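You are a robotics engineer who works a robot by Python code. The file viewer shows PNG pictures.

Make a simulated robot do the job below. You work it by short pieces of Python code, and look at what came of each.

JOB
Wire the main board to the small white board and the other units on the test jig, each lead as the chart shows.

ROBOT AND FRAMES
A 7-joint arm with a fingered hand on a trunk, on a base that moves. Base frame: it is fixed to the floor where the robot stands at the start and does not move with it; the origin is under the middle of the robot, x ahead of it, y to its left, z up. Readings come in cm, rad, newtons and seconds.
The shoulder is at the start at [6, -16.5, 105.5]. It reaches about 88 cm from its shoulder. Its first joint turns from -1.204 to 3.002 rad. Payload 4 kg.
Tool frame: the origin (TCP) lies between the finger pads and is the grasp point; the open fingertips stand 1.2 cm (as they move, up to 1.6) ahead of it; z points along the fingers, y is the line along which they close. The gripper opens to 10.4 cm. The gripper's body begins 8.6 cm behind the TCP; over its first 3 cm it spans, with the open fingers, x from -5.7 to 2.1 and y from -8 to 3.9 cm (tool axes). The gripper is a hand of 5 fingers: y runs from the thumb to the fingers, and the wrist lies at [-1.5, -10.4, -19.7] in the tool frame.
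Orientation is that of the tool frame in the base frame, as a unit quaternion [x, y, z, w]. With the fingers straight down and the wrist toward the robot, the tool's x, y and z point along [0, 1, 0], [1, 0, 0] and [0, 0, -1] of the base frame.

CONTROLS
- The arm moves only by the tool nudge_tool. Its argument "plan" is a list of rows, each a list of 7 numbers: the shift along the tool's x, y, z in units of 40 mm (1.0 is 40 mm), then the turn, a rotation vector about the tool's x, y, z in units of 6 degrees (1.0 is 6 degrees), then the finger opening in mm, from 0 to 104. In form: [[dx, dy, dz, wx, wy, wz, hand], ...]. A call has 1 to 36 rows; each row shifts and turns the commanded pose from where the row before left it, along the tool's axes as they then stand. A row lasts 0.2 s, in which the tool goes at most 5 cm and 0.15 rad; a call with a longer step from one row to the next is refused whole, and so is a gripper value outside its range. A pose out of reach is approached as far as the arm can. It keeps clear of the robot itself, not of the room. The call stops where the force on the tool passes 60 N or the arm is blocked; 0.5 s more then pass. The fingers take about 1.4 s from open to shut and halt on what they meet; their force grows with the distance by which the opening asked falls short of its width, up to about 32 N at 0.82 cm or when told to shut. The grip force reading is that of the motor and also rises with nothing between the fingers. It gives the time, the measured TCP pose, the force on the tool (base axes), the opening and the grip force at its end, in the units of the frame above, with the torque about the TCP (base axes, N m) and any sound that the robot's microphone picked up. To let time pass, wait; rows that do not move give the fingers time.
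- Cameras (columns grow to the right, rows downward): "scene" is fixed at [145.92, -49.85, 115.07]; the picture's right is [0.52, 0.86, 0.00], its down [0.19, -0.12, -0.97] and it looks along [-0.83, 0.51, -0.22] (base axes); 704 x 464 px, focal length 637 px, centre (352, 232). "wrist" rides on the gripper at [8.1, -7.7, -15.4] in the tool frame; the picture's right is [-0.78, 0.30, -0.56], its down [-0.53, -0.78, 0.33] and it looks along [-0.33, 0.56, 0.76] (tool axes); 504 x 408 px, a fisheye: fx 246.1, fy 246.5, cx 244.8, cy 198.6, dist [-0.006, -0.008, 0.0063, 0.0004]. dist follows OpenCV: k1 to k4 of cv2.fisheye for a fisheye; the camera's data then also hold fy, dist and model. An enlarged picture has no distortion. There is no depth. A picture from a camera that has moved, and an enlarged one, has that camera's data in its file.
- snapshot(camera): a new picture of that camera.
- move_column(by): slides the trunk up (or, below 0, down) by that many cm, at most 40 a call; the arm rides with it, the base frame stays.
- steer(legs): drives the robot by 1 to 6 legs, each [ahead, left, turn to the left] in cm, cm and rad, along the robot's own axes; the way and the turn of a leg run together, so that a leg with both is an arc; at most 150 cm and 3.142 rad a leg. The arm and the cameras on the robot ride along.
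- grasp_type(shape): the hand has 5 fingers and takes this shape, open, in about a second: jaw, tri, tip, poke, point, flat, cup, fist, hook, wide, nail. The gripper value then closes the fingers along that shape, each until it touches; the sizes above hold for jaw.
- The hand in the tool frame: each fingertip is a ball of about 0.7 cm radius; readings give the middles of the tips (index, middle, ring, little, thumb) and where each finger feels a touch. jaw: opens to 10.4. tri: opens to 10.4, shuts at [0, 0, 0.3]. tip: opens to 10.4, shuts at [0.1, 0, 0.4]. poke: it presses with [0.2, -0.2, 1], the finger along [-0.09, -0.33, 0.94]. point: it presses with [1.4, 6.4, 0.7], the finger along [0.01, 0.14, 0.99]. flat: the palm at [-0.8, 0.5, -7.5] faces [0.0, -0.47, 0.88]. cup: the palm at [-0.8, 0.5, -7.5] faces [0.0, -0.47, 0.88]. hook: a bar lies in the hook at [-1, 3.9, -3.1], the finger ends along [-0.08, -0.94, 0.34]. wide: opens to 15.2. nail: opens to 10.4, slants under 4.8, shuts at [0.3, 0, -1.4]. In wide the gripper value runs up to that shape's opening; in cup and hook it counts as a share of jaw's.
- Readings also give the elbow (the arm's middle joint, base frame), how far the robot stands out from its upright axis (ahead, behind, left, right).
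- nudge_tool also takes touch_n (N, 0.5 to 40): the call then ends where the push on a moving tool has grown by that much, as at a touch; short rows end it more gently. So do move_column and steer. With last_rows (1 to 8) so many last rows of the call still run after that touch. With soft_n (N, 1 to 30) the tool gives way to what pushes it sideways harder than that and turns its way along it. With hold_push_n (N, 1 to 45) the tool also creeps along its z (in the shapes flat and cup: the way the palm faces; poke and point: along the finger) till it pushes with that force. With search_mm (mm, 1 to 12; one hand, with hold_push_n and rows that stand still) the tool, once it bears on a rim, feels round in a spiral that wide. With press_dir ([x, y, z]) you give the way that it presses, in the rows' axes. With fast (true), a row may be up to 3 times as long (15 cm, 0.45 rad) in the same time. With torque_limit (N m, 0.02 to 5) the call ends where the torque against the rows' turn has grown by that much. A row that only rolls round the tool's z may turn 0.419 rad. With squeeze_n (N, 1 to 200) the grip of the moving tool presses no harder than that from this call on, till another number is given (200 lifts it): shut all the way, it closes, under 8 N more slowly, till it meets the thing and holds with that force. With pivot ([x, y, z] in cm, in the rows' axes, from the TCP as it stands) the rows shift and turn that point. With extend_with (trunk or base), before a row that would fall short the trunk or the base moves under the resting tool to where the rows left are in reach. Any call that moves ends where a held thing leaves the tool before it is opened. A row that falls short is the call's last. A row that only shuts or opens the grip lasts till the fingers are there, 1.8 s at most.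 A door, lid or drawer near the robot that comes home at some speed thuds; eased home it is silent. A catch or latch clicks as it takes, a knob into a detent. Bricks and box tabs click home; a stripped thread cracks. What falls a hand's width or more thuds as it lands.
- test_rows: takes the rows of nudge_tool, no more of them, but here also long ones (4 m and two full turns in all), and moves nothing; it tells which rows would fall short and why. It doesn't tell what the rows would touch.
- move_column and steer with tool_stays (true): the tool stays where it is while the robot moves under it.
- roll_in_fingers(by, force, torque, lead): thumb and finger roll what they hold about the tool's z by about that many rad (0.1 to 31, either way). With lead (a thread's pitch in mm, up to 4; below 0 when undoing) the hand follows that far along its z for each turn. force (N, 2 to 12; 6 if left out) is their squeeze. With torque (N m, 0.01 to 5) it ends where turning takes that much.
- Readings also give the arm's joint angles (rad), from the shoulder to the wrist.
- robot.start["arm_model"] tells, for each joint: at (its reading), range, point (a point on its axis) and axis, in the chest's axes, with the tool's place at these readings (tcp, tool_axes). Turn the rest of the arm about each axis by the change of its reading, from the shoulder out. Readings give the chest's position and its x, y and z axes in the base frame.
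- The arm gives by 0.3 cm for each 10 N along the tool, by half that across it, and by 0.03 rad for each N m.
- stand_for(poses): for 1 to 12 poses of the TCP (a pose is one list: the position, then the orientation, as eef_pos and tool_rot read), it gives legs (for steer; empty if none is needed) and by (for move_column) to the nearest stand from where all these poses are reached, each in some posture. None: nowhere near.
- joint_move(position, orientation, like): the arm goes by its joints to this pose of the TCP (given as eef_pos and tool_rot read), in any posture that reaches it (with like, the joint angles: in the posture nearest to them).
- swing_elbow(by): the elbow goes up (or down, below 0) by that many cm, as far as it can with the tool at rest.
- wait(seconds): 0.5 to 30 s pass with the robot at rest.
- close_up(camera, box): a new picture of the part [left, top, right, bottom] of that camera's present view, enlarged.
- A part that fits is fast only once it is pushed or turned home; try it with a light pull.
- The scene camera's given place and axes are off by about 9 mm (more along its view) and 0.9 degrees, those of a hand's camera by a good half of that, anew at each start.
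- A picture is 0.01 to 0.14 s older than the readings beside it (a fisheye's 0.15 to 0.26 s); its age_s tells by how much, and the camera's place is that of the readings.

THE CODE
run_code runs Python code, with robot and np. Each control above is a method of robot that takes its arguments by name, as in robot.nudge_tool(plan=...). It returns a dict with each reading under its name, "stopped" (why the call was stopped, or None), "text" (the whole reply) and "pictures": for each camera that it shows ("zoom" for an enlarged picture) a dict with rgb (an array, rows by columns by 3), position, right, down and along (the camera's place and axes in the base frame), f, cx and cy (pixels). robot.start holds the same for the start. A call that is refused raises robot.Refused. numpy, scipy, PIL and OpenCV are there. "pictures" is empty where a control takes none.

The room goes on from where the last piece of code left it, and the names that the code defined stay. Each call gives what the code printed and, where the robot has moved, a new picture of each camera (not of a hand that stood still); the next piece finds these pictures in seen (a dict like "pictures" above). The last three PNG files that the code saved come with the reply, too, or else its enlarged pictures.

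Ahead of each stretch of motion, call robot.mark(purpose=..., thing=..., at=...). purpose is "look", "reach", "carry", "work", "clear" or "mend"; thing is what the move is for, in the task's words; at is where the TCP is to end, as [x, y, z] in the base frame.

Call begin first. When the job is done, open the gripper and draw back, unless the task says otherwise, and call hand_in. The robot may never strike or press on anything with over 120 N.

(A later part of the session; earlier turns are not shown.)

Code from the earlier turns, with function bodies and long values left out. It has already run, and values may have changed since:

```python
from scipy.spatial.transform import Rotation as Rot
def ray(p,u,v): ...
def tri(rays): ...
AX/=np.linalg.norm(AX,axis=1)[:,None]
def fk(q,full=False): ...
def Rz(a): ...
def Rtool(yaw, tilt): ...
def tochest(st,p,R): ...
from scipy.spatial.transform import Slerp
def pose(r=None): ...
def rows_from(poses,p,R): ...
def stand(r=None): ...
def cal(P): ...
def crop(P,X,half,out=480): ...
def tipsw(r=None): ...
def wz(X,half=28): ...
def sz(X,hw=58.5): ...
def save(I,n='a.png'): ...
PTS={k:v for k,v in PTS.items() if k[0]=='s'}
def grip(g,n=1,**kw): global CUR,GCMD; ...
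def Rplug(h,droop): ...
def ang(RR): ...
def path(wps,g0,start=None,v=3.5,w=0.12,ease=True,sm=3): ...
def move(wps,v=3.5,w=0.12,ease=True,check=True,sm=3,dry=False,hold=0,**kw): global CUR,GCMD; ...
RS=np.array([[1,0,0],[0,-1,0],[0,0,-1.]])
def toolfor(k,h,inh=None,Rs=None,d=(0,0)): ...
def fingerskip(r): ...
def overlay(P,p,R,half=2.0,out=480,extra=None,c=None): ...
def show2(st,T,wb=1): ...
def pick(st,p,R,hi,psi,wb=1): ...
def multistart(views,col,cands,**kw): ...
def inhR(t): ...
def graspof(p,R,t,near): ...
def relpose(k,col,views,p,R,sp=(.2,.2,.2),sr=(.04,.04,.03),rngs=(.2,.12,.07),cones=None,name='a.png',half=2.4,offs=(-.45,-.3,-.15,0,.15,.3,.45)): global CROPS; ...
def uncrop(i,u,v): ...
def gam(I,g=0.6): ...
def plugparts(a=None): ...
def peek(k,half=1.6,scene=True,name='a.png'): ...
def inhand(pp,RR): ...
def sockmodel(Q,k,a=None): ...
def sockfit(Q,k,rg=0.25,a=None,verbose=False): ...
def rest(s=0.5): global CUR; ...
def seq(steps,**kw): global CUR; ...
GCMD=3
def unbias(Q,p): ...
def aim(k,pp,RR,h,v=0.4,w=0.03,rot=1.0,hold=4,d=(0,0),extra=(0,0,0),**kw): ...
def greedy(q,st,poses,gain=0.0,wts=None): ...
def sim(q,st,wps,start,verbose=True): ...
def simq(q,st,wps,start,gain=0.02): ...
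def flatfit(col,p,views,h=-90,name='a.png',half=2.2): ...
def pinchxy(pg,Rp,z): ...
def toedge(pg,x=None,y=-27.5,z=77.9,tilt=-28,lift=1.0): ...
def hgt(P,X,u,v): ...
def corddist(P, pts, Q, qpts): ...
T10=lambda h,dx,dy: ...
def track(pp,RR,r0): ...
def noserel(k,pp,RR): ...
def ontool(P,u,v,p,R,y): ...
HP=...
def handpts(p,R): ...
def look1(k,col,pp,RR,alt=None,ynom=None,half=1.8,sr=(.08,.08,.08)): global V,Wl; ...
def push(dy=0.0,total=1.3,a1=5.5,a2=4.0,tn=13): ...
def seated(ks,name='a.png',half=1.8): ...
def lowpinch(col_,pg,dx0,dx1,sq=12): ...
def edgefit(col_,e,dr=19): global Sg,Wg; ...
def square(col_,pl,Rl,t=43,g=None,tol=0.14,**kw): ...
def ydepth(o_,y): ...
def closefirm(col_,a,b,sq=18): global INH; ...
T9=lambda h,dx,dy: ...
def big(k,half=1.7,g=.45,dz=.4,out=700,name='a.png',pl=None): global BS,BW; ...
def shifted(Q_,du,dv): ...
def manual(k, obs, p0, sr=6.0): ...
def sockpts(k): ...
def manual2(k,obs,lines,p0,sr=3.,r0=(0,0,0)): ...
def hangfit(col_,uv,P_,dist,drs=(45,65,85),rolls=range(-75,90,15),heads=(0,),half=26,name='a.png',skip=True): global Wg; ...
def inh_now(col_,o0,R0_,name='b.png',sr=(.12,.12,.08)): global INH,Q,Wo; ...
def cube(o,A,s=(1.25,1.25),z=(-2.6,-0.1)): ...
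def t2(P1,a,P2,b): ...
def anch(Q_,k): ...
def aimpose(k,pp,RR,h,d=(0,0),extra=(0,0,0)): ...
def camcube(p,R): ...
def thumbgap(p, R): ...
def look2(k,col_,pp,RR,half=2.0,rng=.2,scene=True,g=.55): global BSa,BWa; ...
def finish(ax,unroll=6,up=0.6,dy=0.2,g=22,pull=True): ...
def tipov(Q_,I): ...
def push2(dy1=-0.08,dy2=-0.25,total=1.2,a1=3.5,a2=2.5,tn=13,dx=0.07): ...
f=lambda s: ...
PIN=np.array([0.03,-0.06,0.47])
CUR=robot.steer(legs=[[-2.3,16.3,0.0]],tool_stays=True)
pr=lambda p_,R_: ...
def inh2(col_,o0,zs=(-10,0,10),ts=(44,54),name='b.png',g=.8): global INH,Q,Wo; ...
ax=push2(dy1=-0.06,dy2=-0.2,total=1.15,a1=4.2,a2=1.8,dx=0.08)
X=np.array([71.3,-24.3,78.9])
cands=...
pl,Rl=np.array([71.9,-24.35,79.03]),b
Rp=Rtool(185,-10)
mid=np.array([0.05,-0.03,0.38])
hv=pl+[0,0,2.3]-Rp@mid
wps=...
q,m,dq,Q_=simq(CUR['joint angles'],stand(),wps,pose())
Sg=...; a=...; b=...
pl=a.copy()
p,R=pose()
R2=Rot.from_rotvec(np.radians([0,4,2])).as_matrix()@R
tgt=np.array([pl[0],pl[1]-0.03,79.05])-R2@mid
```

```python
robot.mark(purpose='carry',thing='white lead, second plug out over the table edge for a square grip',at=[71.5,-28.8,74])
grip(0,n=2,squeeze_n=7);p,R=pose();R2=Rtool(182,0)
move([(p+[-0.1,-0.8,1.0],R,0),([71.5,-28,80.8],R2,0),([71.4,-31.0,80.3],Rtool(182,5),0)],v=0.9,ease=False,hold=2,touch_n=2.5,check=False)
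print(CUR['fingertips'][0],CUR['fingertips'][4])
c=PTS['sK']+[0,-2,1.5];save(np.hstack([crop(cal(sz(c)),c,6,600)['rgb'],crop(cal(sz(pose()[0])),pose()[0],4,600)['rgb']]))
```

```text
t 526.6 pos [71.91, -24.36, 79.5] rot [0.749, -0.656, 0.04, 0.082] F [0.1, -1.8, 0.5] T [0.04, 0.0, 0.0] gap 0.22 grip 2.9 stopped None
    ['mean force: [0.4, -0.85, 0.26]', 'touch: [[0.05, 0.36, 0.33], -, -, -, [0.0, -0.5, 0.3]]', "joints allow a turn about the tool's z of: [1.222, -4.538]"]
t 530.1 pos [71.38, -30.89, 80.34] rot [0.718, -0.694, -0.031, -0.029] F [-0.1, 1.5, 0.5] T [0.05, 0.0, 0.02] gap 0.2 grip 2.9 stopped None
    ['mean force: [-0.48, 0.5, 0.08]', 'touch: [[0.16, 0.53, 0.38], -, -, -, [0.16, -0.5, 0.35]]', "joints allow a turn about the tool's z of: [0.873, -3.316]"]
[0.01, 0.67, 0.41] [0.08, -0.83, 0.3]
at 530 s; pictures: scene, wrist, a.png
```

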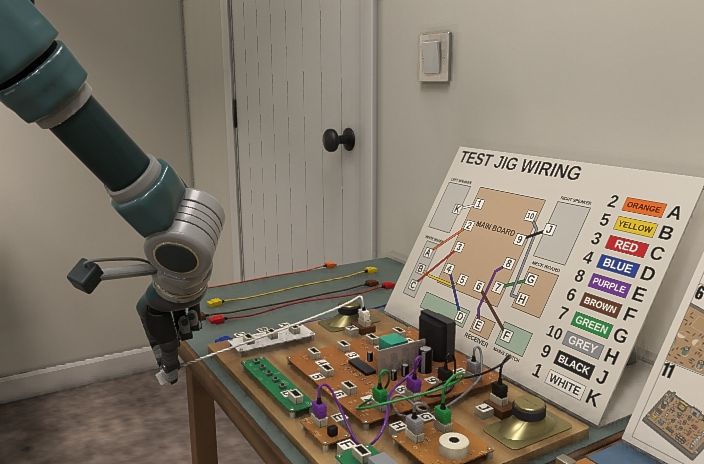

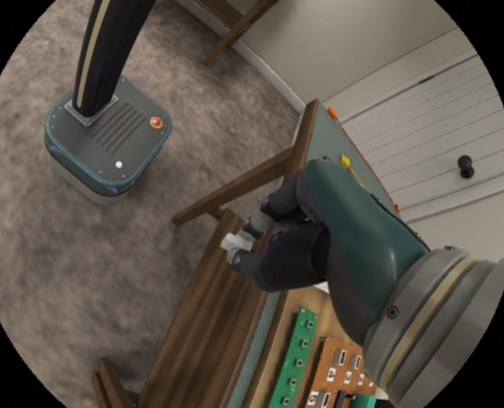

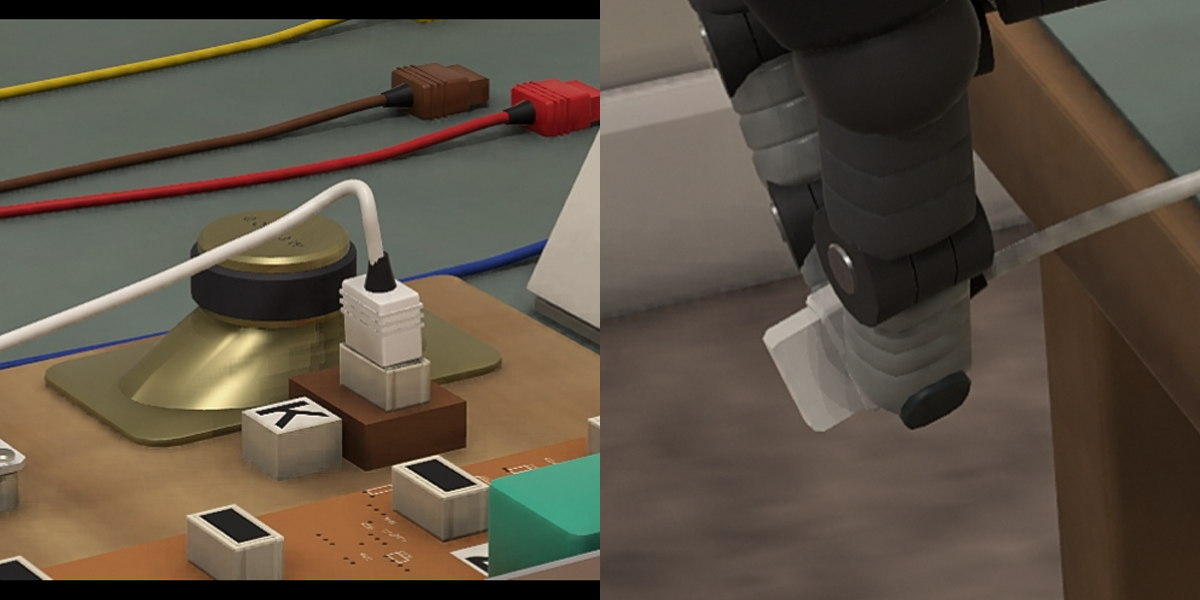

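```python
move([([71.4,-30.4,77.8],Rtool(182,18),0),([71.4,-28.5,75.2],Rtool(182,36),0)],v=0.9,w=0.09,ease=False,hold=1,touch_n=2.5,check=False)
handpts(*pose())
robot.mark(purpose='reach',thing='white lead, second plug (square grip)',at=[71.4,-28,75])
grip(30);rest(1.0)
X=pose()[0]+[0,0.3,-0.6];save(np.hstack([gam(crop(cal(f(X)),X,3.5,600)['rgb'],.8) for f in (lambda X:wz(X,44),sz)]))
```

```text
t 532.9 pos [71.37, -28.47, 75.27] rot [0.685, -0.66, -0.221, -0.216] F [-0.8, -0.2, -0.1] T [-0.02, 0.0, -0.01] gap 0.2 grip 3.3 stopped None
    ['touch: [[0.12, 0.53, 0.36], -, -, -, [0.07, -0.53, 0.3]]', "joints allow a turn about the tool's z of: [3.142, -2.618]"]
  ringlow   [ 70.3 -27.4  79.4]
  ringlow2  [ 68.5 -27.4  79.7]
  litlow    [ 70.3 -26.5  80.9]
  litlow2   [ 68.6 -26.5  81.4]
  litback   [ 68.8 -26.7  82.6]
  litmcp    [ 68.3 -28.7  85.1]
  midlow    [ 68.6 -29.1  78.6]
  idxpip    [ 67.5 -30.6  77.5]
  thumbbase [ 76.6 -34.2  79.7]
  cam       [ 79.6 -43.7  83. ]
  wrist     [ 82.1 -38.5  92.1]
  thumbip   [ 74.  -30.1  76.1]
  thumbmcp  [ 75.8 -31.8  77.9]
  idxdip    [ 68.9 -29.7  75.6]
t 534.4 pos [71.39, -28.5, 75.26] rot [0.684, -0.661, -0.22, -0.216] F [0.8, -0.9, 1.1] T [-0.01, -0.02, 0.0] gap 2.96 grip 0.0 stopped None
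    ['mean force: [0.01, -0.03, 0.06]', "joints allow a turn about the tool's z of: [3.142, -2.618]"]
t 535.5 pos [71.38, -28.5, 75.26] rot [0.684, -0.661, -0.22, -0.216] F [-1.1, 1.0, 0.6] T [0.01, -0.04, 0.05] gap 3.04 grip 0.0 stopped None
    ['mean force: [0.01, 0.17, -0.12]']
at 536 s; pictures: scene, wrist, a.png
```

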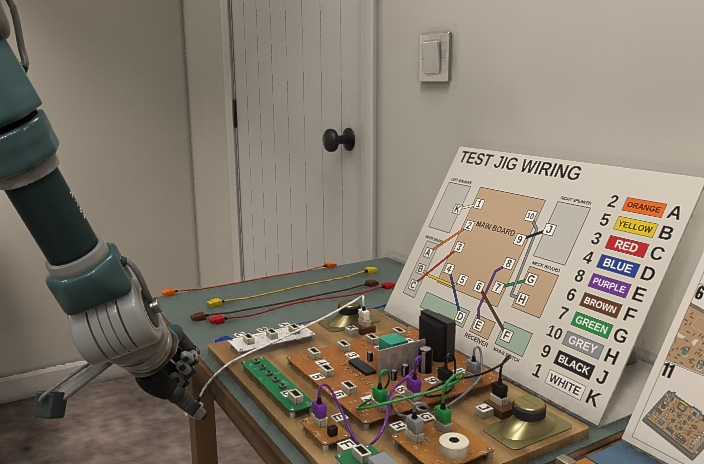

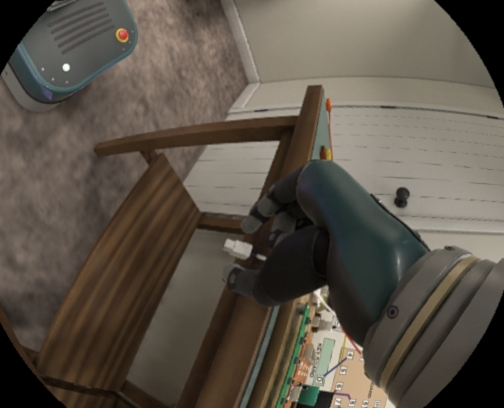

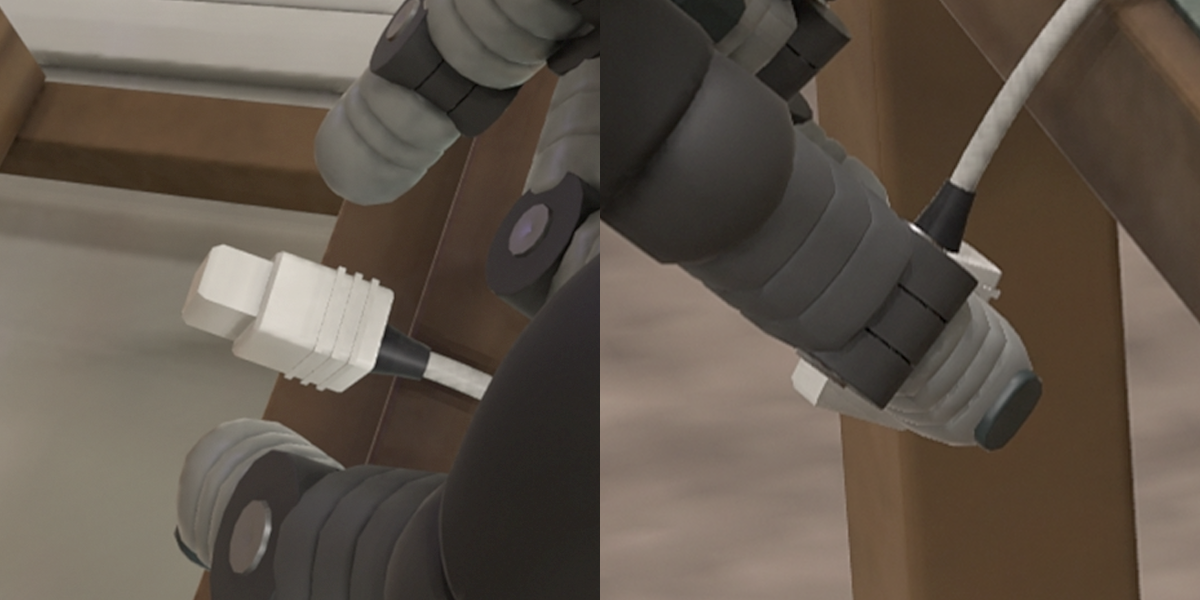

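```python
X=pose()[0]+[0,0.2,-0.4];Wg=cal(wz(X,38));Sg=cal(sz(X))
cands=[(X+[0,dy,dz],Rplug(-90,dr)@Rz(np.radians(ro))) for dy in(-.2,.2) for dz in(-.2,.2) for dr in (50,65) for ro in(-100,-85,-70)]
a,b=multistart([Wg,Sg],'white',cands,sp=(.8,.8,.8),sr=(.2,.2,.2),skip=fingerskip(CUR));print(a,ang(b),b.round(2));save(np.hstack([overlay(V_,a,b,2.6,600) for V_ in(Wg,Sg)]))
p,R=pose();print(R.T@(a-p),(R.T@b).round(2))
```

```text
best inliers 117
[ 71.62 -28.14  74.82] droop 51.7 head 100.8 roll -38.2 [[-0.15  0.98  0.1 ]
 [ 0.77  0.18 -0.61]
 [-0.62 -0.01 -0.79]]
[-0.03 -0.25  0.56] [[-0.27 -0.11  0.96]
 [ 0.13 -0.99 -0.08]
 [ 0.96  0.1   0.28]]
at 536 s; pictures: a.png
```

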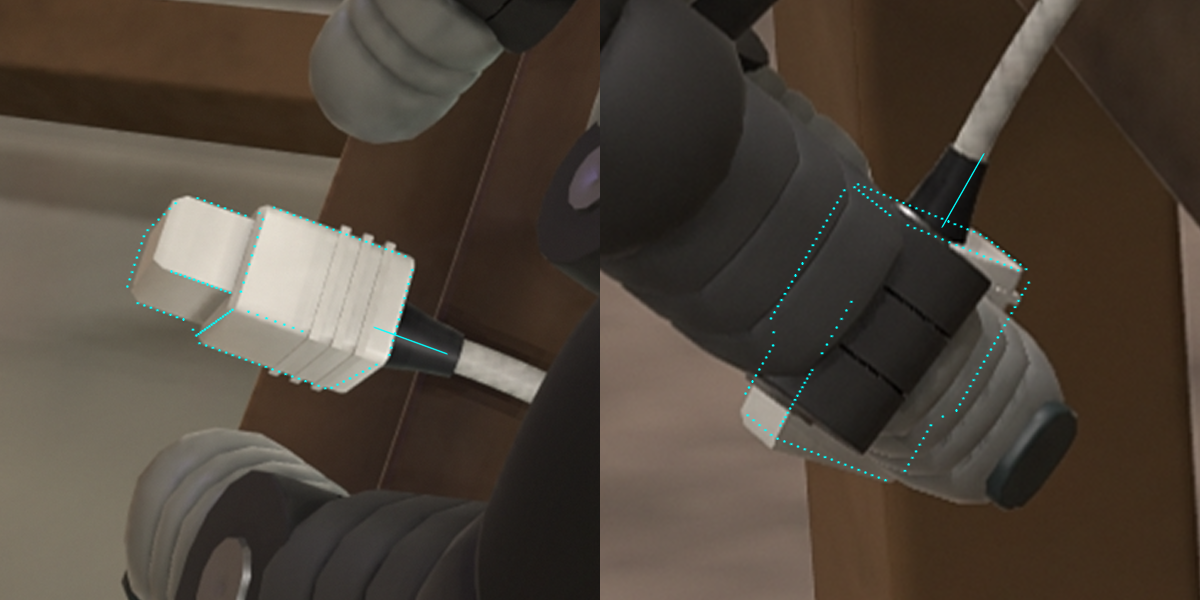

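```python
pl,Rl=a,b;n_=Rl[:,2];p,R=pose()
def about(ang_,p,R,c=None):
    dR=Rot.from_rotvec(-n_*np.radians(ang_)).as_matrix();c=pl if c is None else c;return c+dR@(p-c),dR@R
for an in (45,55):
    p2,R2=about(an,p,R);print(an,'tool y',R2[:,1].round(2));handpts(p2,R2)
for an in (50,65):
    Rl2=about(an,pl,Rl)[1];gp,gR,_=graspof(pl,Rl2,47,R);print('regrasp',an,gR[:,1].round(2),gR[:,2].round(2));handpts(gp,gR)
```

```text
45 tool y [-0.69 -0.56  0.45]
  ringlow   [ 72.2 -27.3  79.5]
  ringlow2  [ 71.  -28.2  80.6]
  litlow    [ 72.2 -26.3  80.9]
  litlow2   [ 71.2 -27.   82.1]
  litback   [ 71.9 -26.9  83.1]
  litmcp    [ 73.8 -28.2  85.4]
  midlow    [ 71.6 -29.8  79.4]
  idxpip    [ 71.2 -31.8  78.9]
  thumbbase [ 80.6 -29.4  76.4]
  cam       [ 89.6 -34.9  77.4]
  wrist     [ 92.  -27.4  84.7]
  thumbip   [ 75.  -28.2  74.7]
  thumbmcp  [ 78.  -28.3  75.4]
  idxdip    [ 70.9 -30.8  76.6]
55 tool y [-0.56 -0.64  0.53]
  ringlow   [ 72.5 -27.1  79.4]
  ringlow2  [ 71.6 -28.1  80.7]
  litlow    [ 72.6 -26.1  80.8]
  litlow2   [ 71.8 -26.9  82.1]
  litback   [ 72.6 -26.6  83. ]
  litmcp    [ 74.9 -27.6  85.1]
  midlow    [ 72.3 -29.7  79.4]
  idxpip    [ 72.2 -31.7  78.9]
  thumbbase [ 80.8 -28.2  75.5]
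  cam       [ 90.5 -32.4  75.5]
  wrist     [ 92.7 -24.4  82.5]
  thumbip   [ 75.  -27.7  74.4]
  thumbmcp  [ 78.  -27.4  74.7]
  idxdip    [ 71.5 -30.8  76.7]
regrasp 50 [-0.85  0.36 -0.39] [ 0.45  0.1  -0.89]
  ringlow   [ 70.2 -25.   78. ]
  ringlow2  [ 68.7 -24.1  77.6]
  litlow    [ 70.4 -23.6  79.1]
  litlow2   [ 68.9 -22.6  78.8]
  litback   [ 68.7 -22.3  79.9]
  litmcp    [ 66.8 -22.6  82.6]
  midlow    [ 68.1 -26.   77.2]
  idxpip    [ 66.6 -27.3  76.3]
  thumbbase [ 71.9 -32.7  82.8]
  cam       [ 68.7 -39.9  89.9]
  wrist     [ 71.8 -32.4  97.1]
  thumbip   [ 72.6 -30.1  77.5]
  thumbmcp  [ 72.8 -31.3  80.3]
  idxdip    [ 68.6 -28.   74.9]
regrasp 65 [-0.95  0.17 -0.25] [ 0.27  0.15 -0.95]
  ringlow   [ 70.1 -25.2  78.2]
  ringlow2  [ 68.4 -24.6  78. ]
  litlow    [ 70.1 -23.7  79.2]
  litlow2   [ 68.5 -23.1  79.1]
  litback   [ 68.4 -22.8  80.3]
  litmcp    [ 67.1 -23.3  83.2]
  midlow    [ 68.1 -26.7  77.7]
  idxpip    [ 66.9 -28.3  77.1]
  thumbbase [ 74.  -32.2  82.7]
  cam       [ 73.6 -39.6  90.3]
  wrist     [ 76.1 -31.4  96.8]
  thumbip   [ 73.3 -29.7  77.4]
  thumbmcp  [ 74.2 -30.8  80.1]
  idxdip    [ 68.7 -28.6  75.4]
at 536 s; pictures: none, as the robot has not moved
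```

```python
RAD={'wrist':5.0,'cam':1.9,'thumbbase':0.8,'idxpip':0.9,'thumbmcp':0.7,'thumbip':0.5,'idxdip':0.5}
BOX=[((34.6,-25.45,73.5),(140,40,77.96)),((63,-23.2,77),(106,5,79.1)),((64.9,-22.5,79),(70.5,-9,80.3)),((71.8,-22.6,79),(88.3,-18.8,80.85)),((66.6,-19.6,79),(68.6,-11.4,81.05)),((90.7,-21.3,79),(92.7,-19,84.5)),((89.5,-22.7,79),(106,-18,80.3))]
def clear(p,R,box=None,verbose=False):
    out=[]
    for k,v in list(HP.items())+[('neck',(-1.5,-7,-13))]:
        X=p+R@np.array(v,float);d=min(np.linalg.norm(np.maximum(0,np.maximum(np.array(l)-X,X-np.array(h))))+min(0,max(np.maximum(np.array(l)-X,X-np.array(h)))) for l,h in (box or BOX))
        out.append((round(d-(3.6 if k=='neck' else RAD.get(k,0)),2),k))
    return sorted(out)[:3]
o_in=R.T@(pl-p);Ri_in=R.T@Rl
for dr,P_ in ((52,pl),(65,np.array([71.5,-28.0,75.0])),(75,np.array([71.5,-27.9,75.2]))):
    dD=Rot.from_rotvec([np.radians(dr-52),0,0]).as_matrix();nn=dD@n_
    for al in (-75,-60,-45,45,60):
        dR=Rot.from_rotvec(-nn*np.radians(al)).as_matrix()@dD;Rt=dR@R;pt=P_-Rt@o_in
        gp,gR,_=graspof(P_,dR@Rl,47,Rtool(180,20));print(dr,al,clear(pt,Rt),'| regrasp y',gR[:,1].round(2),clear(gp,gR))
```

```text
52 -75 [(np.float64(-0.95), 'ringlow2'), (np.float64(-0.82), 'idxpip'), (np.float64(-0.18), 'midlow')] | regrasp y [-0.91 -0.37  0.17] [(np.float64(0.75), 'ringlow'), (np.float64(1.25), 'litlow'), (np.float64(1.44), 'ringlow2')]
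52 -60 [(np.float64(-0.46), 'ringlow2'), (np.float64(0.19), 'idxpip'), (np.float64(0.61), 'ringlow')] | regrasp y [-0.78 -0.54  0.32] [(np.float64(0.81), 'thumbmcp'), (np.float64(0.93), 'neck'), (np.float64(0.97), 'ringlow')]
52 -45 [(np.float64(0.09), 'ringlow2'), (np.float64(1.18), 'ringlow'), (np.float64(1.3), 'idxpip')] | regrasp y [-0.59 -0.67  0.45] [(np.float64(-0.87), 'neck'), (np.float64(-0.43), 'thumbmcp'), (np.float64(-0.39), 'thumbbase')]
52 45 [(np.float64(0.61), 'neck'), (np.float64(1.06), 'wrist'), (np.float64(2.15), 'thumbmcp')] | regrasp y [-0.8   0.42 -0.43] [(np.float64(-0.47), 'ringlow2'), (np.float64(-0.42), 'litlow2'), (np.float64(-0.32), 'litback')]
52 60 [(np.float64(-3.98), 'wrist'), (np.float64(-2.46), 'neck'), (np.float64(0.84), 'thumbmcp')] | regrasp y [-0.93  0.23 -0.3 ] [(np.float64(-0.12), 'litlow2'), (np.float64(-0.1), 'ringlow2'), (np.float64(0.15), 'litback')]
65 -75 [(np.float64(-1.23), 'idxpip'), (np.float64(-0.12), 'midlow'), (np.float64(0.11), 'ringlow2')] | regrasp y [-0.91 -0.4   0.09] [(np.float64(1.7), 'ringlow'), (np.float64(2.38), 'ringlow2'), (np.float64(2.46), 'thumbip')]
65 -60 [(np.float64(-0.06), 'idxpip'), (np.float64(0.43), 'ringlow2'), (np.float64(0.82), 'idxdip')] | regrasp y [-0.78 -0.6   0.19] [(np.float64(1.3), 'thumbmcp'), (np.float64(1.67), 'thumbip'), (np.float64(1.91), 'ringlow')]
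65 -45 [(np.float64(1.0), 'ringlow2'), (np.float64(1.21), 'idxpip'), (np.float64(1.56), 'idxdip')] | regrasp y [-0.59 -0.75  0.29] [(np.float64(-0.13), 'thumbmcp'), (np.float64(0.55), 'thumbbase'), (np.float64(0.72), 'neck')]
65 45 [(np.float64(1.55), 'neck'), (np.float64(2.09), 'thumbip'), (np.float64(2.14), 'thumbmcp')] | regrasp y [-0.8   0.51 -0.32] [(np.float64(0.59), 'ringlow2'), (np.float64(0.77), 'midlow'), (np.float64(0.79), 'idxpip')]
65 60 [(np.float64(-2.28), 'wrist'), (np.float64(-1.15), 'neck'), (np.float64(0.63), 'thumbmcp')] | regrasp y [-0.93  0.29 -0.24] [(np.float64(0.83), 'ringlow2'), (np.float64(1.02), 'ringlow'), (np.float64(1.3), 'litlow2')]
75 -75 [(np.float64(-1.42), 'idxpip'), (np.float64(-0.12), 'idxdip'), (np.float64(0.04), 'midlow')] | regrasp y [-0.91 -0.41  0.02] [(np.float64(2.43), 'ringlow'), (np.float64(2.6), 'thumbip'), (np.float64(3.11), 'ringlow2')]
75 -60 [(np.float64(-0.18), 'idxpip'), (np.float64(0.57), 'idxdip'), (np.float64(1.04), 'midlow')] | regrasp y [-0.78 -0.62  0.09] [(np.float64(1.71), 'thumbmcp'), (np.float64(1.77), 'thumbip'), (np.float64(2.64), 'ringlow')]
75 -45 [(np.float64(1.16), 'idxpip'), (np.float64(1.35), 'idxdip'), (np.float64(1.75), 'ringlow2')] | regrasp y [-0.59 -0.79  0.15] [(np.float64(0.18), 'thumbmcp'), (np.float64(0.93), 'thumbip'), (np.float64(1.29), 'thumbbase')]
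75 45 [(np.float64(1.97), 'thumbip'), (np.float64(2.13), 'thumbmcp'), (np.float64(2.29), 'neck')] | regrasp y [-0.8   0.55 -0.23] [(np.float64(0.96), 'idxpip'), (np.float64(1.17), 'midlow'), (np.float64(1.35), 'ringlow2')]
75 60 [(np.float64(-0.9), 'wrist'), (np.float64(-0.47), 'neck'), (np.float64(0.52), 'thumbmcp')] | regrasp y [-0.93  0.33 -0.18] [(np.float64(1.5), 'ringlow2'), (np.float64(1.77), 'ringlow'), (np.float64(2.01), 'midlow')]
at 536 s; pictures: none, as the robot has not moved
```

```python
robot.mark(purpose='mend',thing='white lead, second plug: turn it flat for the square grip',at=[71.4,-28.1,75.6])
oo=np.array([0.05,-0.08,0.42]);move([(pl-R@oo,R,16)],v=0.5,ease=False,check=False);grip(0,squeeze_n=8)
dD=Rot.from_rotvec([np.radians(80-52),0,0]).as_matrix();nn=dD@n_;dR=Rot.from_rotvec(-nn*np.radians(51)).as_matrix()@dD;Rt=dR@R;P_=np.array([71.5,-27.9,75.2]);print(clear(P_-Rt@oo,Rt))
wps=[(P_-Rt@oo,Rt,0)]
q,m,dq,Q_=simq(CUR['joint angles'],stand(),wps,pose());print(q.round(2),m,dq)
if m>0.1:
    move(wps,v=1,w=0.11,sm=2,hold=1,touch_n=3)
    if not CUR['stopped']:
        grip(30);rest(0.5)
    X=P_;save(np.hstack([gam(crop(cal(f(X)),X,3.5,600)['rgb'],.8) for f in (lambda X:wz(X,44),sz)]))
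```

```text
t 536.2 pos [71.59, -28.25, 75.05] rot [0.684, -0.661, -0.22, -0.216] F [-1.2, -0.4, 0.6] T [-0.01, 0.01, -0.02] gap 2.02 grip 2.2 stopped None
    ["joints allow a turn about the tool's z of: [3.142, -2.618]"]
t 537.3 pos [71.6, -28.25, 75.06] rot [0.684, -0.661, -0.22, -0.216] F [0.9, 0.4, -0.3] T [0.01, 0.0, 0.01] gap 0.43 grip 8.2 stopped None
    ['mean force: [-0.08, 0.22, -0.1]', 'touch: [[0.11, 0.42, 0.45], -, -, -, [0.16, -0.6, 0.24]]', "joints allow a turn about the tool's z of: [3.142, -2.618]"]
[(np.float64(1.18), 'neck'), (np.float64(1.28), 'thumbmcp'), (np.float64(1.39), 'thumbip')]
[ 0.57  0.84 -1.78  0.33 -0.03  1.88 -0.74] 0.12852132172592112 0.17198096315837974
t 539.8 pos [71.71, -28.47, 75.23] rot [0.788, -0.317, -0.516, -0.112] F [0.2, 0.0, 0.1] T [0.01, 0.01, 0.02] gap 0.58 grip 7.7 stopped None
    ['touch: [[0.09, 0.41, 0.38], -, -, -, [0.04, -0.61, 0.26]]', "joints allow a turn about the tool's z of: [0.0, -1.92]"]
t 542.1 pos [71.72, -28.22, 75.42] rot [0.788, -0.317, -0.517, -0.111] F [0.4, -0.8, 0.0] T [0.01, 0.02, 0.0] gap 2.93 grip 0.1 stopped None
    ['mean force: [-0.06, -0.08, 0.12]', "joints allow a turn about the tool's z of: [0.0, -1.92]"]
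t 542.6 pos [71.72, -28.22, 75.41] rot [0.788, -0.317, -0.517, -0.111] F [0.2, -0.4, -0.1] T [0.01, 0.03, 0.02] gap 2.93 grip 0.0 stopped None
    ['mean force: [0.06, 0.28, -0.37]', 'touch: [-, -, -, -, [-0.62, -3.04, 0.44]]']
at 543 s; pictures: scene, wrist, a.png
```

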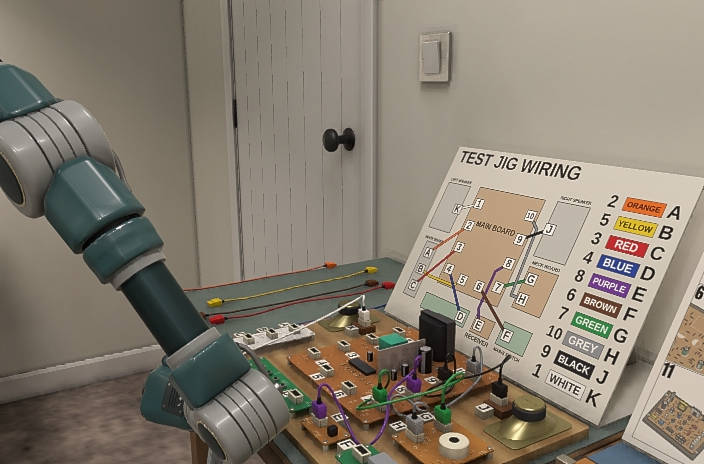

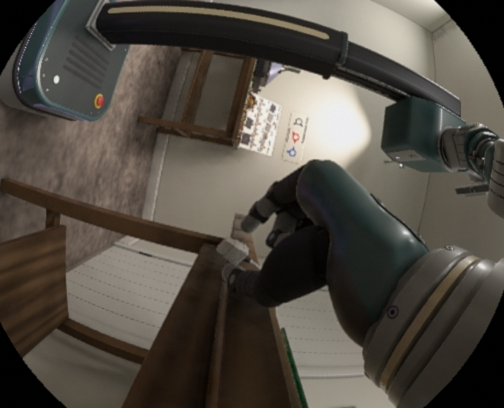

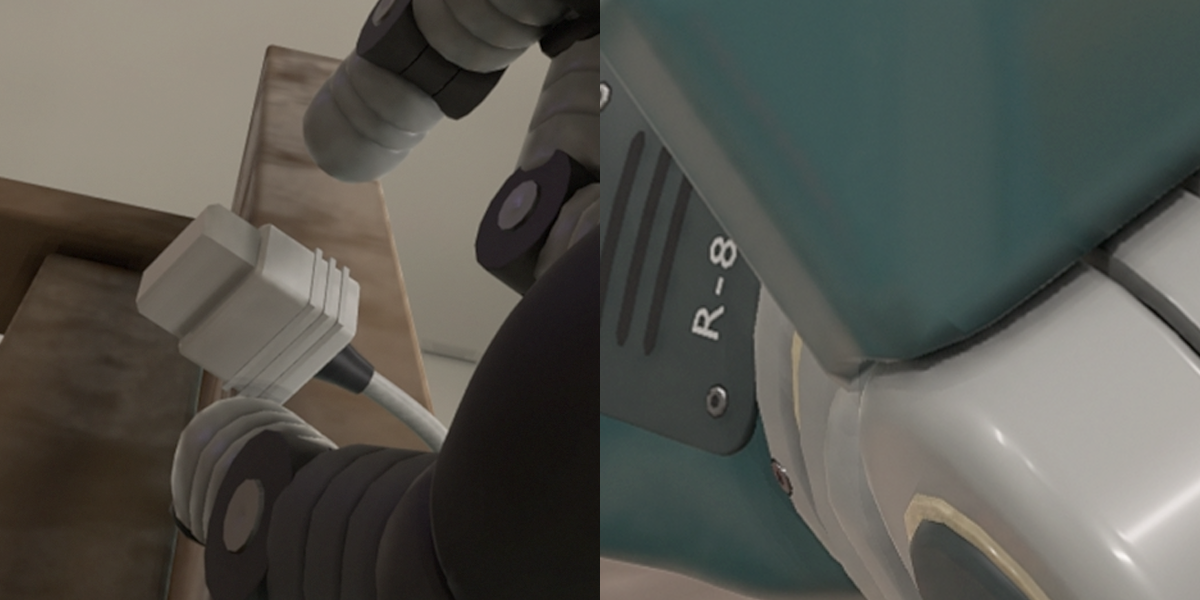

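```python
Wg=cal(wz(P_+[0,0,-.3],38));o,d=ray(crop(cal(wz(P_,44)),P_,3.5,600),270,305);g0=o+d*19.1
cands=[(g0,Rplug(-90+h,dr)@Rz(np.radians(ro))) for h in(-8,8) for dr in (55,70) for ro in(-60,-45,-30,-15,0,15,30,45)]
a,b=multistart([Wg],'white',cands,sp=(.8,.8,.8),sr=(.2,.2,.2),skip=fingerskip(CUR));d=a-Wg['position'];d/=np.linalg.norm(d)
a,b=multistart([Wg],'white',[(a+d*s,b) for s in(-.5,0,.5)],sp=(1.5,1.5,1.5),sr=(.1,.1,.1),rngs=(.15,.1,.06),skip=fingerskip(CUR))
print(a,ang(b),b.round(2));save(gam(overlay(Wg,a,b,2.6,600),.7))
for t in (47,50,53):
    gp,gR,_=graspof(a,b,t,Rtool(180,20));print(t,gR[:,1].round(2),gR[:,2].round(2),clear(gp,gR))
```

```text
best inliers 111
best inliers 117
[ 72.   -27.77  74.87] droop 64.0 head -63.5 roll 25.6 [[ 0.4  -0.91  0.12]
 [-0.81 -0.41 -0.42]
 [ 0.43  0.07 -0.9 ]]
47 [-0.4   0.81 -0.43] [ 0.75  0.02 -0.67] [(np.float64(-1.56), 'idxpip'), (np.float64(-0.84), 'midlow'), (np.float64(0.11), 'litlow2')]
50 [-0.4   0.81 -0.43] [ 0.77  0.05 -0.63] [(np.float64(-1.46), 'idxpip'), (np.float64(-0.73), 'midlow'), (np.float64(0.1), 'litlow2')]
53 [-0.4   0.81 -0.43] [ 0.8   0.08 -0.6 ] [(np.float64(-1.35), 'idxpip'), (np.float64(-0.62), 'midlow'), (np.float64(0.14), 'ringlow2')]
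at 543 s; pictures: a.png
```

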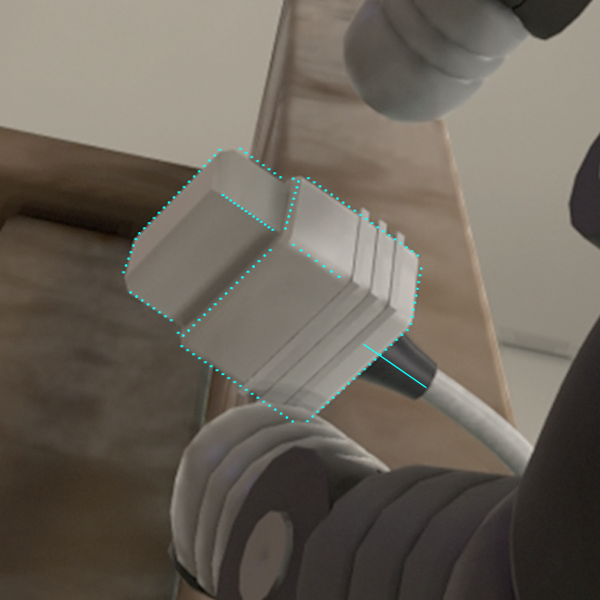

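```python
pl,Rl=a,b;n_=Rl[:,2]
BOX[0]=((34.6,-25.45,74.3),(140,40,77.96))
for mm in (10,15,20,25):
    for t in (44,48,54,60):
        Rl2=Rot.from_rotvec(-n_*np.radians(mm)).as_matrix()@Rl;gp,gR,_=graspof(pl,Rl2,t,Rtool(160,20));print(mm,t,gR[:,1].round(2),clear(gp+gR[:,1]*0.3,gR))
handpts(gp,gR)
def tripx(P1,uv1,P2,uv2):return tri([ray(P1,*uv1),ray(P2,*uv2)])
print(CUR['fingertips'])
```

```text
10 44 [-0.55  0.72 -0.41] [(np.float64(-1.21), 'idxpip'), (np.float64(-0.75), 'midlow'), (np.float64(-0.23), 'litlow2')]
10 48 [-0.55  0.72 -0.41] [(np.float64(-1.04), 'idxpip'), (np.float64(-0.57), 'midlow'), (np.float64(-0.04), 'litlow2')]
10 54 [-0.55  0.72 -0.41] [(np.float64(-0.8), 'idxpip'), (np.float64(-0.3), 'midlow'), (np.float64(0.12), 'ringlow2')]
10 60 [-0.55  0.72 -0.41] [(np.float64(-0.57), 'idxpip'), (np.float64(-0.03), 'midlow'), (np.float64(0.11), 'ringlow2')]
15 44 [-0.62  0.67 -0.4 ] [(np.float64(-0.83), 'idxpip'), (np.float64(-0.51), 'midlow'), (np.float64(-0.18), 'litlow2')]
15 48 [-0.62  0.67 -0.4 ] [(np.float64(-0.66), 'idxpip'), (np.float64(-0.32), 'midlow'), (np.float64(0.08), 'litlow2')]
15 54 [-0.62  0.67 -0.4 ] [(np.float64(-0.41), 'idxpip'), (np.float64(-0.02), 'midlow'), (np.float64(0.18), 'ringlow2')]
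15 60 [-0.62  0.67 -0.4 ] [(np.float64(-0.17), 'idxpip'), (np.float64(0.19), 'ringlow2'), (np.float64(0.27), 'midlow')]
20 44 [-0.69  0.62 -0.38] [(np.float64(-0.45), 'idxpip'), (np.float64(-0.26), 'midlow'), (np.float64(-0.06), 'litlow2')]
20 48 [-0.69  0.62 -0.38] [(np.float64(-0.27), 'idxpip'), (np.float64(-0.05), 'midlow'), (np.float64(0.18), 'ringlow2')]
20 54 [-0.69  0.62 -0.38] [(np.float64(-0.0), 'idxpip'), (np.float64(0.26), 'midlow'), (np.float64(0.26), 'ringlow2')]
20 60 [-0.69  0.62 -0.38] [(np.float64(0.25), 'idxpip'), (np.float64(0.29), 'ringlow2'), (np.float64(0.57), 'midlow')]
25 44 [-0.75  0.56 -0.36] [(np.float64(-0.06), 'idxpip'), (np.float64(0.0), 'midlow'), (np.float64(0.07), 'litlow2')]
25 48 [-0.75  0.56 -0.36] [(np.float64(0.13), 'idxpip'), (np.float64(0.22), 'midlow'), (np.float64(0.24), 'ringlow2')]
25 54 [-0.75  0.56 -0.36] [(np.float64(0.34), 'ringlow2'), (np.float64(0.41), 'idxpip'), (np.float64(0.55), 'midlow')]
25 60 [-0.75  0.56 -0.36] [(np.float64(0.39), 'ringlow2'), (np.float64(0.67), 'idxpip'), (np.float64(0.84), 'ringlow')]
  ringlow   [ 70.  -26.1  78.8]
  ringlow2  [ 68.6 -24.9  78.5]
  litlow    [ 69.9 -25.2  80.3]
  litlow2   [ 68.5 -24.1  80.1]
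  litback   [ 68.1 -24.3  81.3]
  litmcp    [ 65.7 -25.4  83.1]
  midlow    [ 68.  -26.5  77.1]
  idxpip    [ 66.8 -27.2  75.6]
  thumbbase [ 70.5 -35.1  80.2]
  cam       [ 66.  -44.3  82.9]
  wrist     [ 67.5 -40.7  93. ]
  thumbip   [ 72.3 -30.7  76.7]
  thumbmcp  [ 72.  -33.   78.7]
  idxdip    [ 69.  -27.4  74.4]
[[-0.06, 2.29, 0.43], [-0.84, -0.42, -4.71], [-2.49, -0.64, -5.47], [-3.68, -0.75, -6.28], [0.11, -2.35, 0.28]]
at 543 s; pictures: none, as the robot has not moved
```

```python
robot.mark(purpose='reach',thing='white lead, second plug (square grip)',at=[71.7,-28,75.2])
Rl2=Rot.from_rotvec(-n_*np.radians(17)).as_matrix()@Rl;gp,gR,_=graspof(pl,Rl2,51,Rtool(160,20));p,R=pose();Rm=Slerp([0,1],Rot.from_matrix([R,gR]));f=lambda s:Rm(s).as_matrix()
pre=gp-gR[:,2]*2.6+[0,-0.6,0]
wps=[(p-R[:,2]*2.2+[0,-0.5,0],R,26),(pl-f(.5)[:,2]*3.4+[0,-0.3,0],f(.5),24),(pre,gR,23)]
print([clear(w[0],w[1]) for w in wps])
q,m,dq,Q_=simq(CUR['joint angles'],stand(),wps,pose());print(q.round(2),m,dq)
if m>0.05:
    move(wps,v=1.2,w=0.13,sm=2,hold=1);print(CUR['joint angles'])
    Wg2=cal(wz(pl,38));Sg=cal(sz(pl))
    a,b=multistart([Wg2,Sg],'white',[(pl+[dx,dy,0],Rl) for dx in(-.3,.1) for dy in(-.2,.2)],sp=(.8,.8,.8),sr=(.15,.15,.15),skip=fingerskip(CUR));print(a,ang(b),b.round(2));save(np.hstack([overlay(V_,a,b,3,600) for V_ in(Wg2,Sg)]))
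```

```text
[[(np.float64(2.95), 'thumbmcp'), (np.float64(3.0), 'neck'), (np.float64(3.06), 'thumbip')], [(np.float64(5.76), 'ringlow'), (np.float64(5.78), 'idxdip'), (np.float64(5.94), 'ringlow2')], [(np.float64(1.01), 'idxpip'), (np.float64(1.67), 'midlow'), (np.float64(2.15), 'idxdip')]]
[ 0.5   1.34 -1.6   2.04  2.95  0.85 -2.59] -0.08950828474173456 0.48383180272091275
at 543 s; pictures: none, as the robot has not moved
```

```python
print(Q_.round(2));show2(stand(),{'now':pose(),'mid':wps[1][:2],'pre':(pre,gR),'grasp':(gp,gR),'1':toolfor('1',0,inh=(PIN,inhR(51)))});show2(stand(),{'pre':(pre,gR)},wb=0)
print(robot.test_rows(plan=rows_from(path(wps,GCMD,v=1.2,w=0.13,sm=2),*pose()))['text']);print(CUR['joint angles'],CUR['elbow'])
for psi in (20,40,60,80,100,120):print(psi,pick(stand(),gp,gR,False,psi)[0].round(2))
```

```text
[[ 0.61  0.87 -1.95  0.37  0.1   1.87 -0.78]
 [ 0.62  0.96 -1.93  0.52  0.09  1.77 -0.76]
 [ 0.63  1.06 -1.9   0.7   0.1   1.64 -0.73]
 [ 0.63  1.16 -1.88  0.88  0.13  1.48 -0.69]
 [ 0.61  1.24 -1.85  1.04  0.16  1.32 -0.66]
 [ 0.59  1.3  -1.83  1.17  0.21  1.18 -0.64]
 [ 0.57  1.36 -1.8   1.29  0.27  1.03 -0.64]
 [ 0.55  1.41 -1.78  1.41  0.34  0.89 -0.65]
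 [ 0.52  1.45 -1.75  1.51  0.44  0.76 -0.7 ]
 [ 0.48  1.48 -1.72  1.61  0.58  0.62 -0.78]
 [ 0.45  1.5  -1.69  1.7   0.79  0.5  -0.92]
 [ 0.41  1.5  -1.64  1.78  1.09  0.4  -1.16]
 [ 0.37  1.5  -1.59  1.85  1.53  0.35 -1.53]
 [ 0.37  1.49 -1.57  1.91  2.01  0.37 -1.95]
 [ 0.4   1.46 -1.59  1.96  2.39  0.46 -2.26]
 [ 0.44  1.43 -1.6   2.    2.64  0.57 -2.44]
 [ 0.47  1.39 -1.6   2.03  2.82  0.71 -2.54]
 [ 0.49  1.36 -1.6   2.04  2.91  0.8  -2.58]
 [ 0.5   1.34 -1.6   2.04  2.95  0.85 -2.59]]
stand [ 34.3 -61.3  90.2 127.8]
   now | ........00000111110 | ...................
   mid | 01235655443333590.. | ...................
   pre | 0000............... | ...................
 grasp | 00000.............. | ...................
     1 | 5667777777777531... | ...................
stand [ 34.3 -61.3  90.2 127.8]
   pre | 124444444444441.... | ...........0.......
every row is in reach
fingertips at the last pose, as now bent (base frame): [[68.8, -27.6, 76.0], [67.5, -29.8, 81.2], [67.8, -29.0, 82.8], [67.8, -28.3, 84.0], [71.7, -30.5, 77.8]]
[0.616, 0.857, -1.97, 0.363, 0.117, 1.864, -0.784] [74.74, -42.29, 108.14]
20 [-0.4   0.02  0.47  1.94 -2.81  0.97  1.54]
40 [-0.5   0.28  0.28  1.94 -2.83  0.88  1.89]
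60 [-0.56  0.56  0.09  1.94 -2.91  0.8   2.27]
80 [-0.55  0.83 -0.12  1.94 -3.02  0.74  2.69]
100 [-0.42  1.1  -0.45  1.94  3.12  0.73  3.13]
120 [ 0.16  1.3  -1.2   1.94  2.98  0.76 -2.71]
at 543 s; pictures: scene, wrist
```

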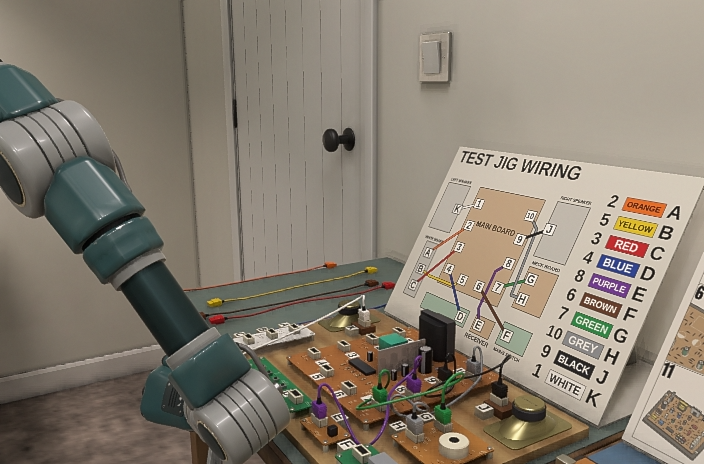

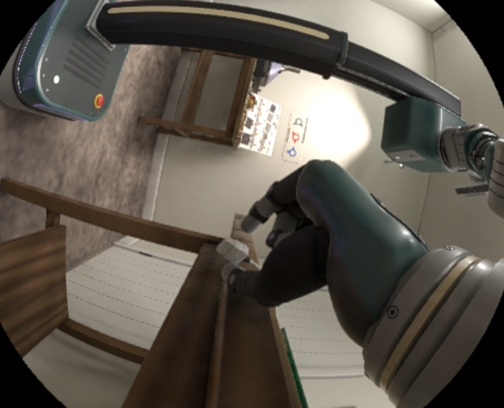

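```python
def inhT(t):return inhR(t)@Rz(np.pi/2)
c_=[(RR_@inhT(45).T,RR_) for RR_ in(Rl,Rl@Rz(np.pi))];gR,Rl_=max(c_,key=lambda x:np.trace(x[0]@Rtool(200,20).T));PT=np.array([0.06,-0.06,0.42]);gp=pl-gR@PT
print('grasp y',gR[:,1].round(2),'z',gR[:,2].round(2),clear(gp,gR))
for Rs in (RS,RS@Rz(np.pi)):
    tp,tR=toolfor('1',0.25,inh=(PT,inhT(45)),Rs=Rs);print(tR[:,1].round(2),tR[:,2].round(2))
    if tR[1,1]>0:T1=(tp,tR)
handpts(*T1)
for wb in (1,0):show2(stand(),{'grasp':(gp,gR),'1':T1,'above':(T1[0]+[0,0,12],T1[1])},wb=wb)
for psi in (20,60,100,120):print(psi,pick(stand(),*T1,False,psi)[0].round(2))
q0=greedy(CUR['joint angles'],stand(),path([(gp,gR,0)],0),0.02)[-1];print(q0.round(2))
wps=[(gp+[0,-1.5,6],gR,0),([70,-24,92],Rtool(180,35),0),([70,-12,100],Rtool(140,42),0),(T1[0]+[0,-1,12],T1[1],0),(*T1,0)]
q,m,dq,Q_=simq(q0,stand(),wps,(gp,gR));print(m,dq);print(Q_[::2].round(2))
```

```text
grasp y [-0.91 -0.41  0.07] z [-0.2   0.27 -0.94] [(np.float64(1.24), 'ringlow'), (np.float64(1.9), 'ringlow2'), (np.float64(2.05), 'litlow')]
[-0. -1.  0.] [-0.71  0.   -0.71]
[-0.  1.  0.] [ 0.71  0.   -0.71]
  ringlow   [76.8  1.1 87.3]
  ringlow2  [76.9  2.9 87.6]
  litlow    [77.4  1.1 88.9]
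  litlow2   [77.5  2.8 89.4]
  litback   [77.1  2.6 90.5]
  litmcp    [74.8  3.1 92.7]
  midlow    [75.3  2.9 86.2]
  idxpip    [74.   4.  84.9]
  thumbbase [69.9 -4.9 86.4]
  cam       [59.8 -7.6 88.2]
  wrist     [ 63.5 -10.3  98. ]
  thumbip   [74.5 -2.5 83.6]
  thumbmcp  [72.5 -4.2 85.1]
  idxdip    [75.2  2.6 83.2]
stand [ 34.3 -61.3  90.2 127.8]
 grasp | ...0123456789840... | ...................
     1 | 20..........010.... | ...................
 above | 100......00120..... | ...................
stand [ 34.3 -61.3  90.2 127.8]
 grasp | ...012344443210.... | ...................
     1 | 567899999997420.... | ...................
 above | 56777777778520..... | ...................
20 [ 0.35  0.3  -0.02  1.27  2.72  0.93  3.03]
60 [ 0.5   0.68 -0.67  1.27  3.01  1.04 -2.77]
100 [ 1.01  0.85 -1.6   1.27 -2.97  1.04 -2.28]
120 [ 1.29  0.8  -2.1   1.27 -2.82  0.98 -2.03]
Traceback (most recent call last):
  File "code305", line 10, in <module>
    q0=greedy(CUR['joint angles'],stand(),path([(gp,gR,0)],0),0.02)[-1];print(q0.round(2))
       ~~~~~~^^^^^^^^^^^^^^^^^^^^^^^^^^^^^^^^^^^^^^^^^^^^^^^^^^^^^^
  File "code101", line 11, in greedy
    a,b,ps,axs=fk(q,True);e=np.r_[(pc-a)/100,Rot.from_matrix(Rc@b.T).as_rotvec()];J=np.vstack([np.cross(axs,a-ps).T/100,axs.T])
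               ~~^^^^^^^^
  File "code9", line 10, in fk
    ps.append(R@PT[i]+t);axs.append(R@AX[i])
              ~^~~~~~
ValueError: matmul: Input operand 1 does not have enough dimensions (has 0, gufunc core with signature (n?,k),(k,m?)->(n?,m?) requires 1)
at 543 s; pictures: none, as the robot has not moved
```

```python
PINT=PT.copy(); am=robot.start['arm_model']; print(am if len(str(am))<1500 else str(am)[:1500]); print(AX)
```

```text
{'at': [2.24449, -0.11135, -1.3816, 2.07904, 1.68616, -1.71967, 2.20156], 'range': [[-1.15192, 2.96706], [-0.40143, 2.56563], [-2.56563, 2.56563], [0.03491, 2.51327], [-2.86234, 2.86234], [-2.00713, 2.00713], [-3.00197, 3.00197]], 'point': [[5.82, -9.47, 0.0], [5.82, -16.47, 0.01], [13.73, -15.33, 6.34], [31.79, -10.73, 21.29], [27.26, -1.41, 20.05], [15.2, 15.97, 14.96], [18.52, 15.97, 10.57]], 'axis': [[0.0, -1.0, 0.0003], [0.6252, -0.0002, -0.7805], [0.7756, 0.1113, 0.6213], [-0.5978, -0.1866, 0.7797], [-0.5545, 0.7986, -0.234], [0.6439, 0.5899, 0.4872], [0.6035, -0.0003, -0.7973]], 'slides': [False, False, False, False, False, False, False], 'tcp': [25.68, 17.46, -4.74], 'tool_axes': [[0.0001, 1.0, -0.0003], [1.0, -0.0001, 0.0021], [0.0021, -0.0003, -1.0]]}
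[[ 0.   -1.    0.  ]
 [ 0.63 -0.   -0.78]
 [ 0.78  0.11  0.62]
 [-0.6  -0.19  0.78]
 [-0.55  0.8  -0.23]
 [ 0.64  0.59  0.49]
 [ 0.6  -0.   -0.8 ]]
at 543 s; pictures: none, as the robot has not moved
```

```python
PT=np.array(am['point'],float)
pc,Rc=tochest(stand(),*pose());print(pc,fk(np.array(CUR['joint angles']))[0])
q0=greedy(CUR['joint angles'],stand(),path([(gp,gR,0)],0),0.02)[-1];print(q0.round(2))
wps=[(gp+[0,-1.5,6],gR,0),([70,-24,92],Rtool(180,35),0),([70,-12,100],Rtool(140,42),0),(T1[0]+[0,-1,12],T1[1],0),(*T1,0)]
q,m,dq,Q_=simq(q0,stand(),wps,(gp,gR));print(m,dq);print(Q_[::2].round(2))
```

```text
[ 32.93 -37.54 -52.35] [ 32.71 -37.77 -52.14]
[ 0.98  1.25 -2.    1.26 -0.39  0.97  0.24]
-0.5724268707442115 1.7815176005011106
[[ 1.    1.29 -1.98  1.3  -0.43  0.97  0.27]
 [ 1.06  1.45 -1.93  1.5  -0.53  0.94  0.4 ]
 [ 1.09  1.61 -1.85  1.71 -0.53  0.77  0.5 ]
 [ 1.09  1.72 -1.79  1.89 -0.51  0.54  0.59]
 [ 1.01  1.73 -1.64  2.01 -0.65  0.29  0.9 ]
 [ 0.39  1.72 -0.99  2.08 -2.61  0.08  3.08]
 [ 0.55  1.6  -1.    2.11 -2.66  0.42  3.23]
 [ 0.57  1.44 -0.95  2.05 -2.76  0.71  3.38]
 [ 0.58  1.26 -0.88  1.94 -2.84  0.97  3.44]
 [ 0.61  1.06 -0.83  1.76 -2.93  1.17  3.47]
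 [ 0.62  0.89 -0.8   1.56 -3.05  1.24  3.5 ]
 [ 0.57  0.78 -0.79  1.38 -3.17  1.13  3.56]
 [ 0.54  0.71 -0.76  1.27 -3.24  1.05  3.57]]
at 543 s; pictures: none, as the robot has not moved
```

```python
Rl2=Rot.from_rotvec(-n_*np.radians(19)).as_matrix()@Rl;gp,gR,_=graspof(pl,Rl2,51,Rtool(160,20));p,R=pose();Rm=Slerp([0,1],Rot.from_matrix([R,gR]));f=lambda s:Rm(s).as_matrix()
pre=gp-gR[:,2]*2.6+[0,-0.6,0]
wps=[(p-R[:,2]*2.2+[0,-0.5,0],R,26),(pl-f(.5)[:,2]*3.4+[0,-0.3,0],f(.5),24),(pre,gR,23)]
print(robot.test_rows(plan=rows_from(path(wps+[(gp,gR,23)],GCMD,v=1.2,w=0.13,sm=2),*pose()))['text'][:200])
if move(wps,v=1.2,w=0.12,sm=2,hold=1):
    print(CUR['joint angles'],CUR['elbow'])
    Wg2=cal(wz(pl,38));Sg=cal(sz(pl))
    a,b=multistart([Wg2,Sg],'white',[(pl+[dx,dy,0],Rl) for dx in(-.3,.1) for dy in(-.2,.2)],sp=(.8,.8,.8),sr=(.15,.15,.15),skip=fingerskip(CUR));print(a,ang(b),b.round(2));save(np.hstack([overlay(V_,a,b,3,600) for V_ in(Wg2,Sg)]))
```

```text
every row is in reach
fingertips at the last pose, as now bent (base frame): [[70.4, -26.4, 74.1], [69.2, -28.6, 79.4], [69.5, -27.9, 81.0], [69.6, -27.2, 82.2], [73.4, -29.3, 75.9]]
t 547.8 pos [69.98, -29.33, 77.06] rot [-0.429, 0.824, -0.04, 0.367] F [-0.8, -0.2, -0.2] T [0.01, 0.04, 0.04] gap 2.22 grip 0.1 stopped None
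    ["joints allow a turn about the tool's z of: [5.236, 0.0]"]
[1.168, 1.3, -2.377, 2.049, 2.859, 0.845, -2.351] [82.63, -46.02, 122.24]
best inliers 146
[ 71.7  -27.79  74.69] droop 64.2 head -66.1 roll 25.8 [[ 0.36 -0.92  0.17]
 [-0.82 -0.4  -0.4 ]
 [ 0.44  0.01 -0.9 ]]
at 548 s; pictures: scene, wrist, a.png
```

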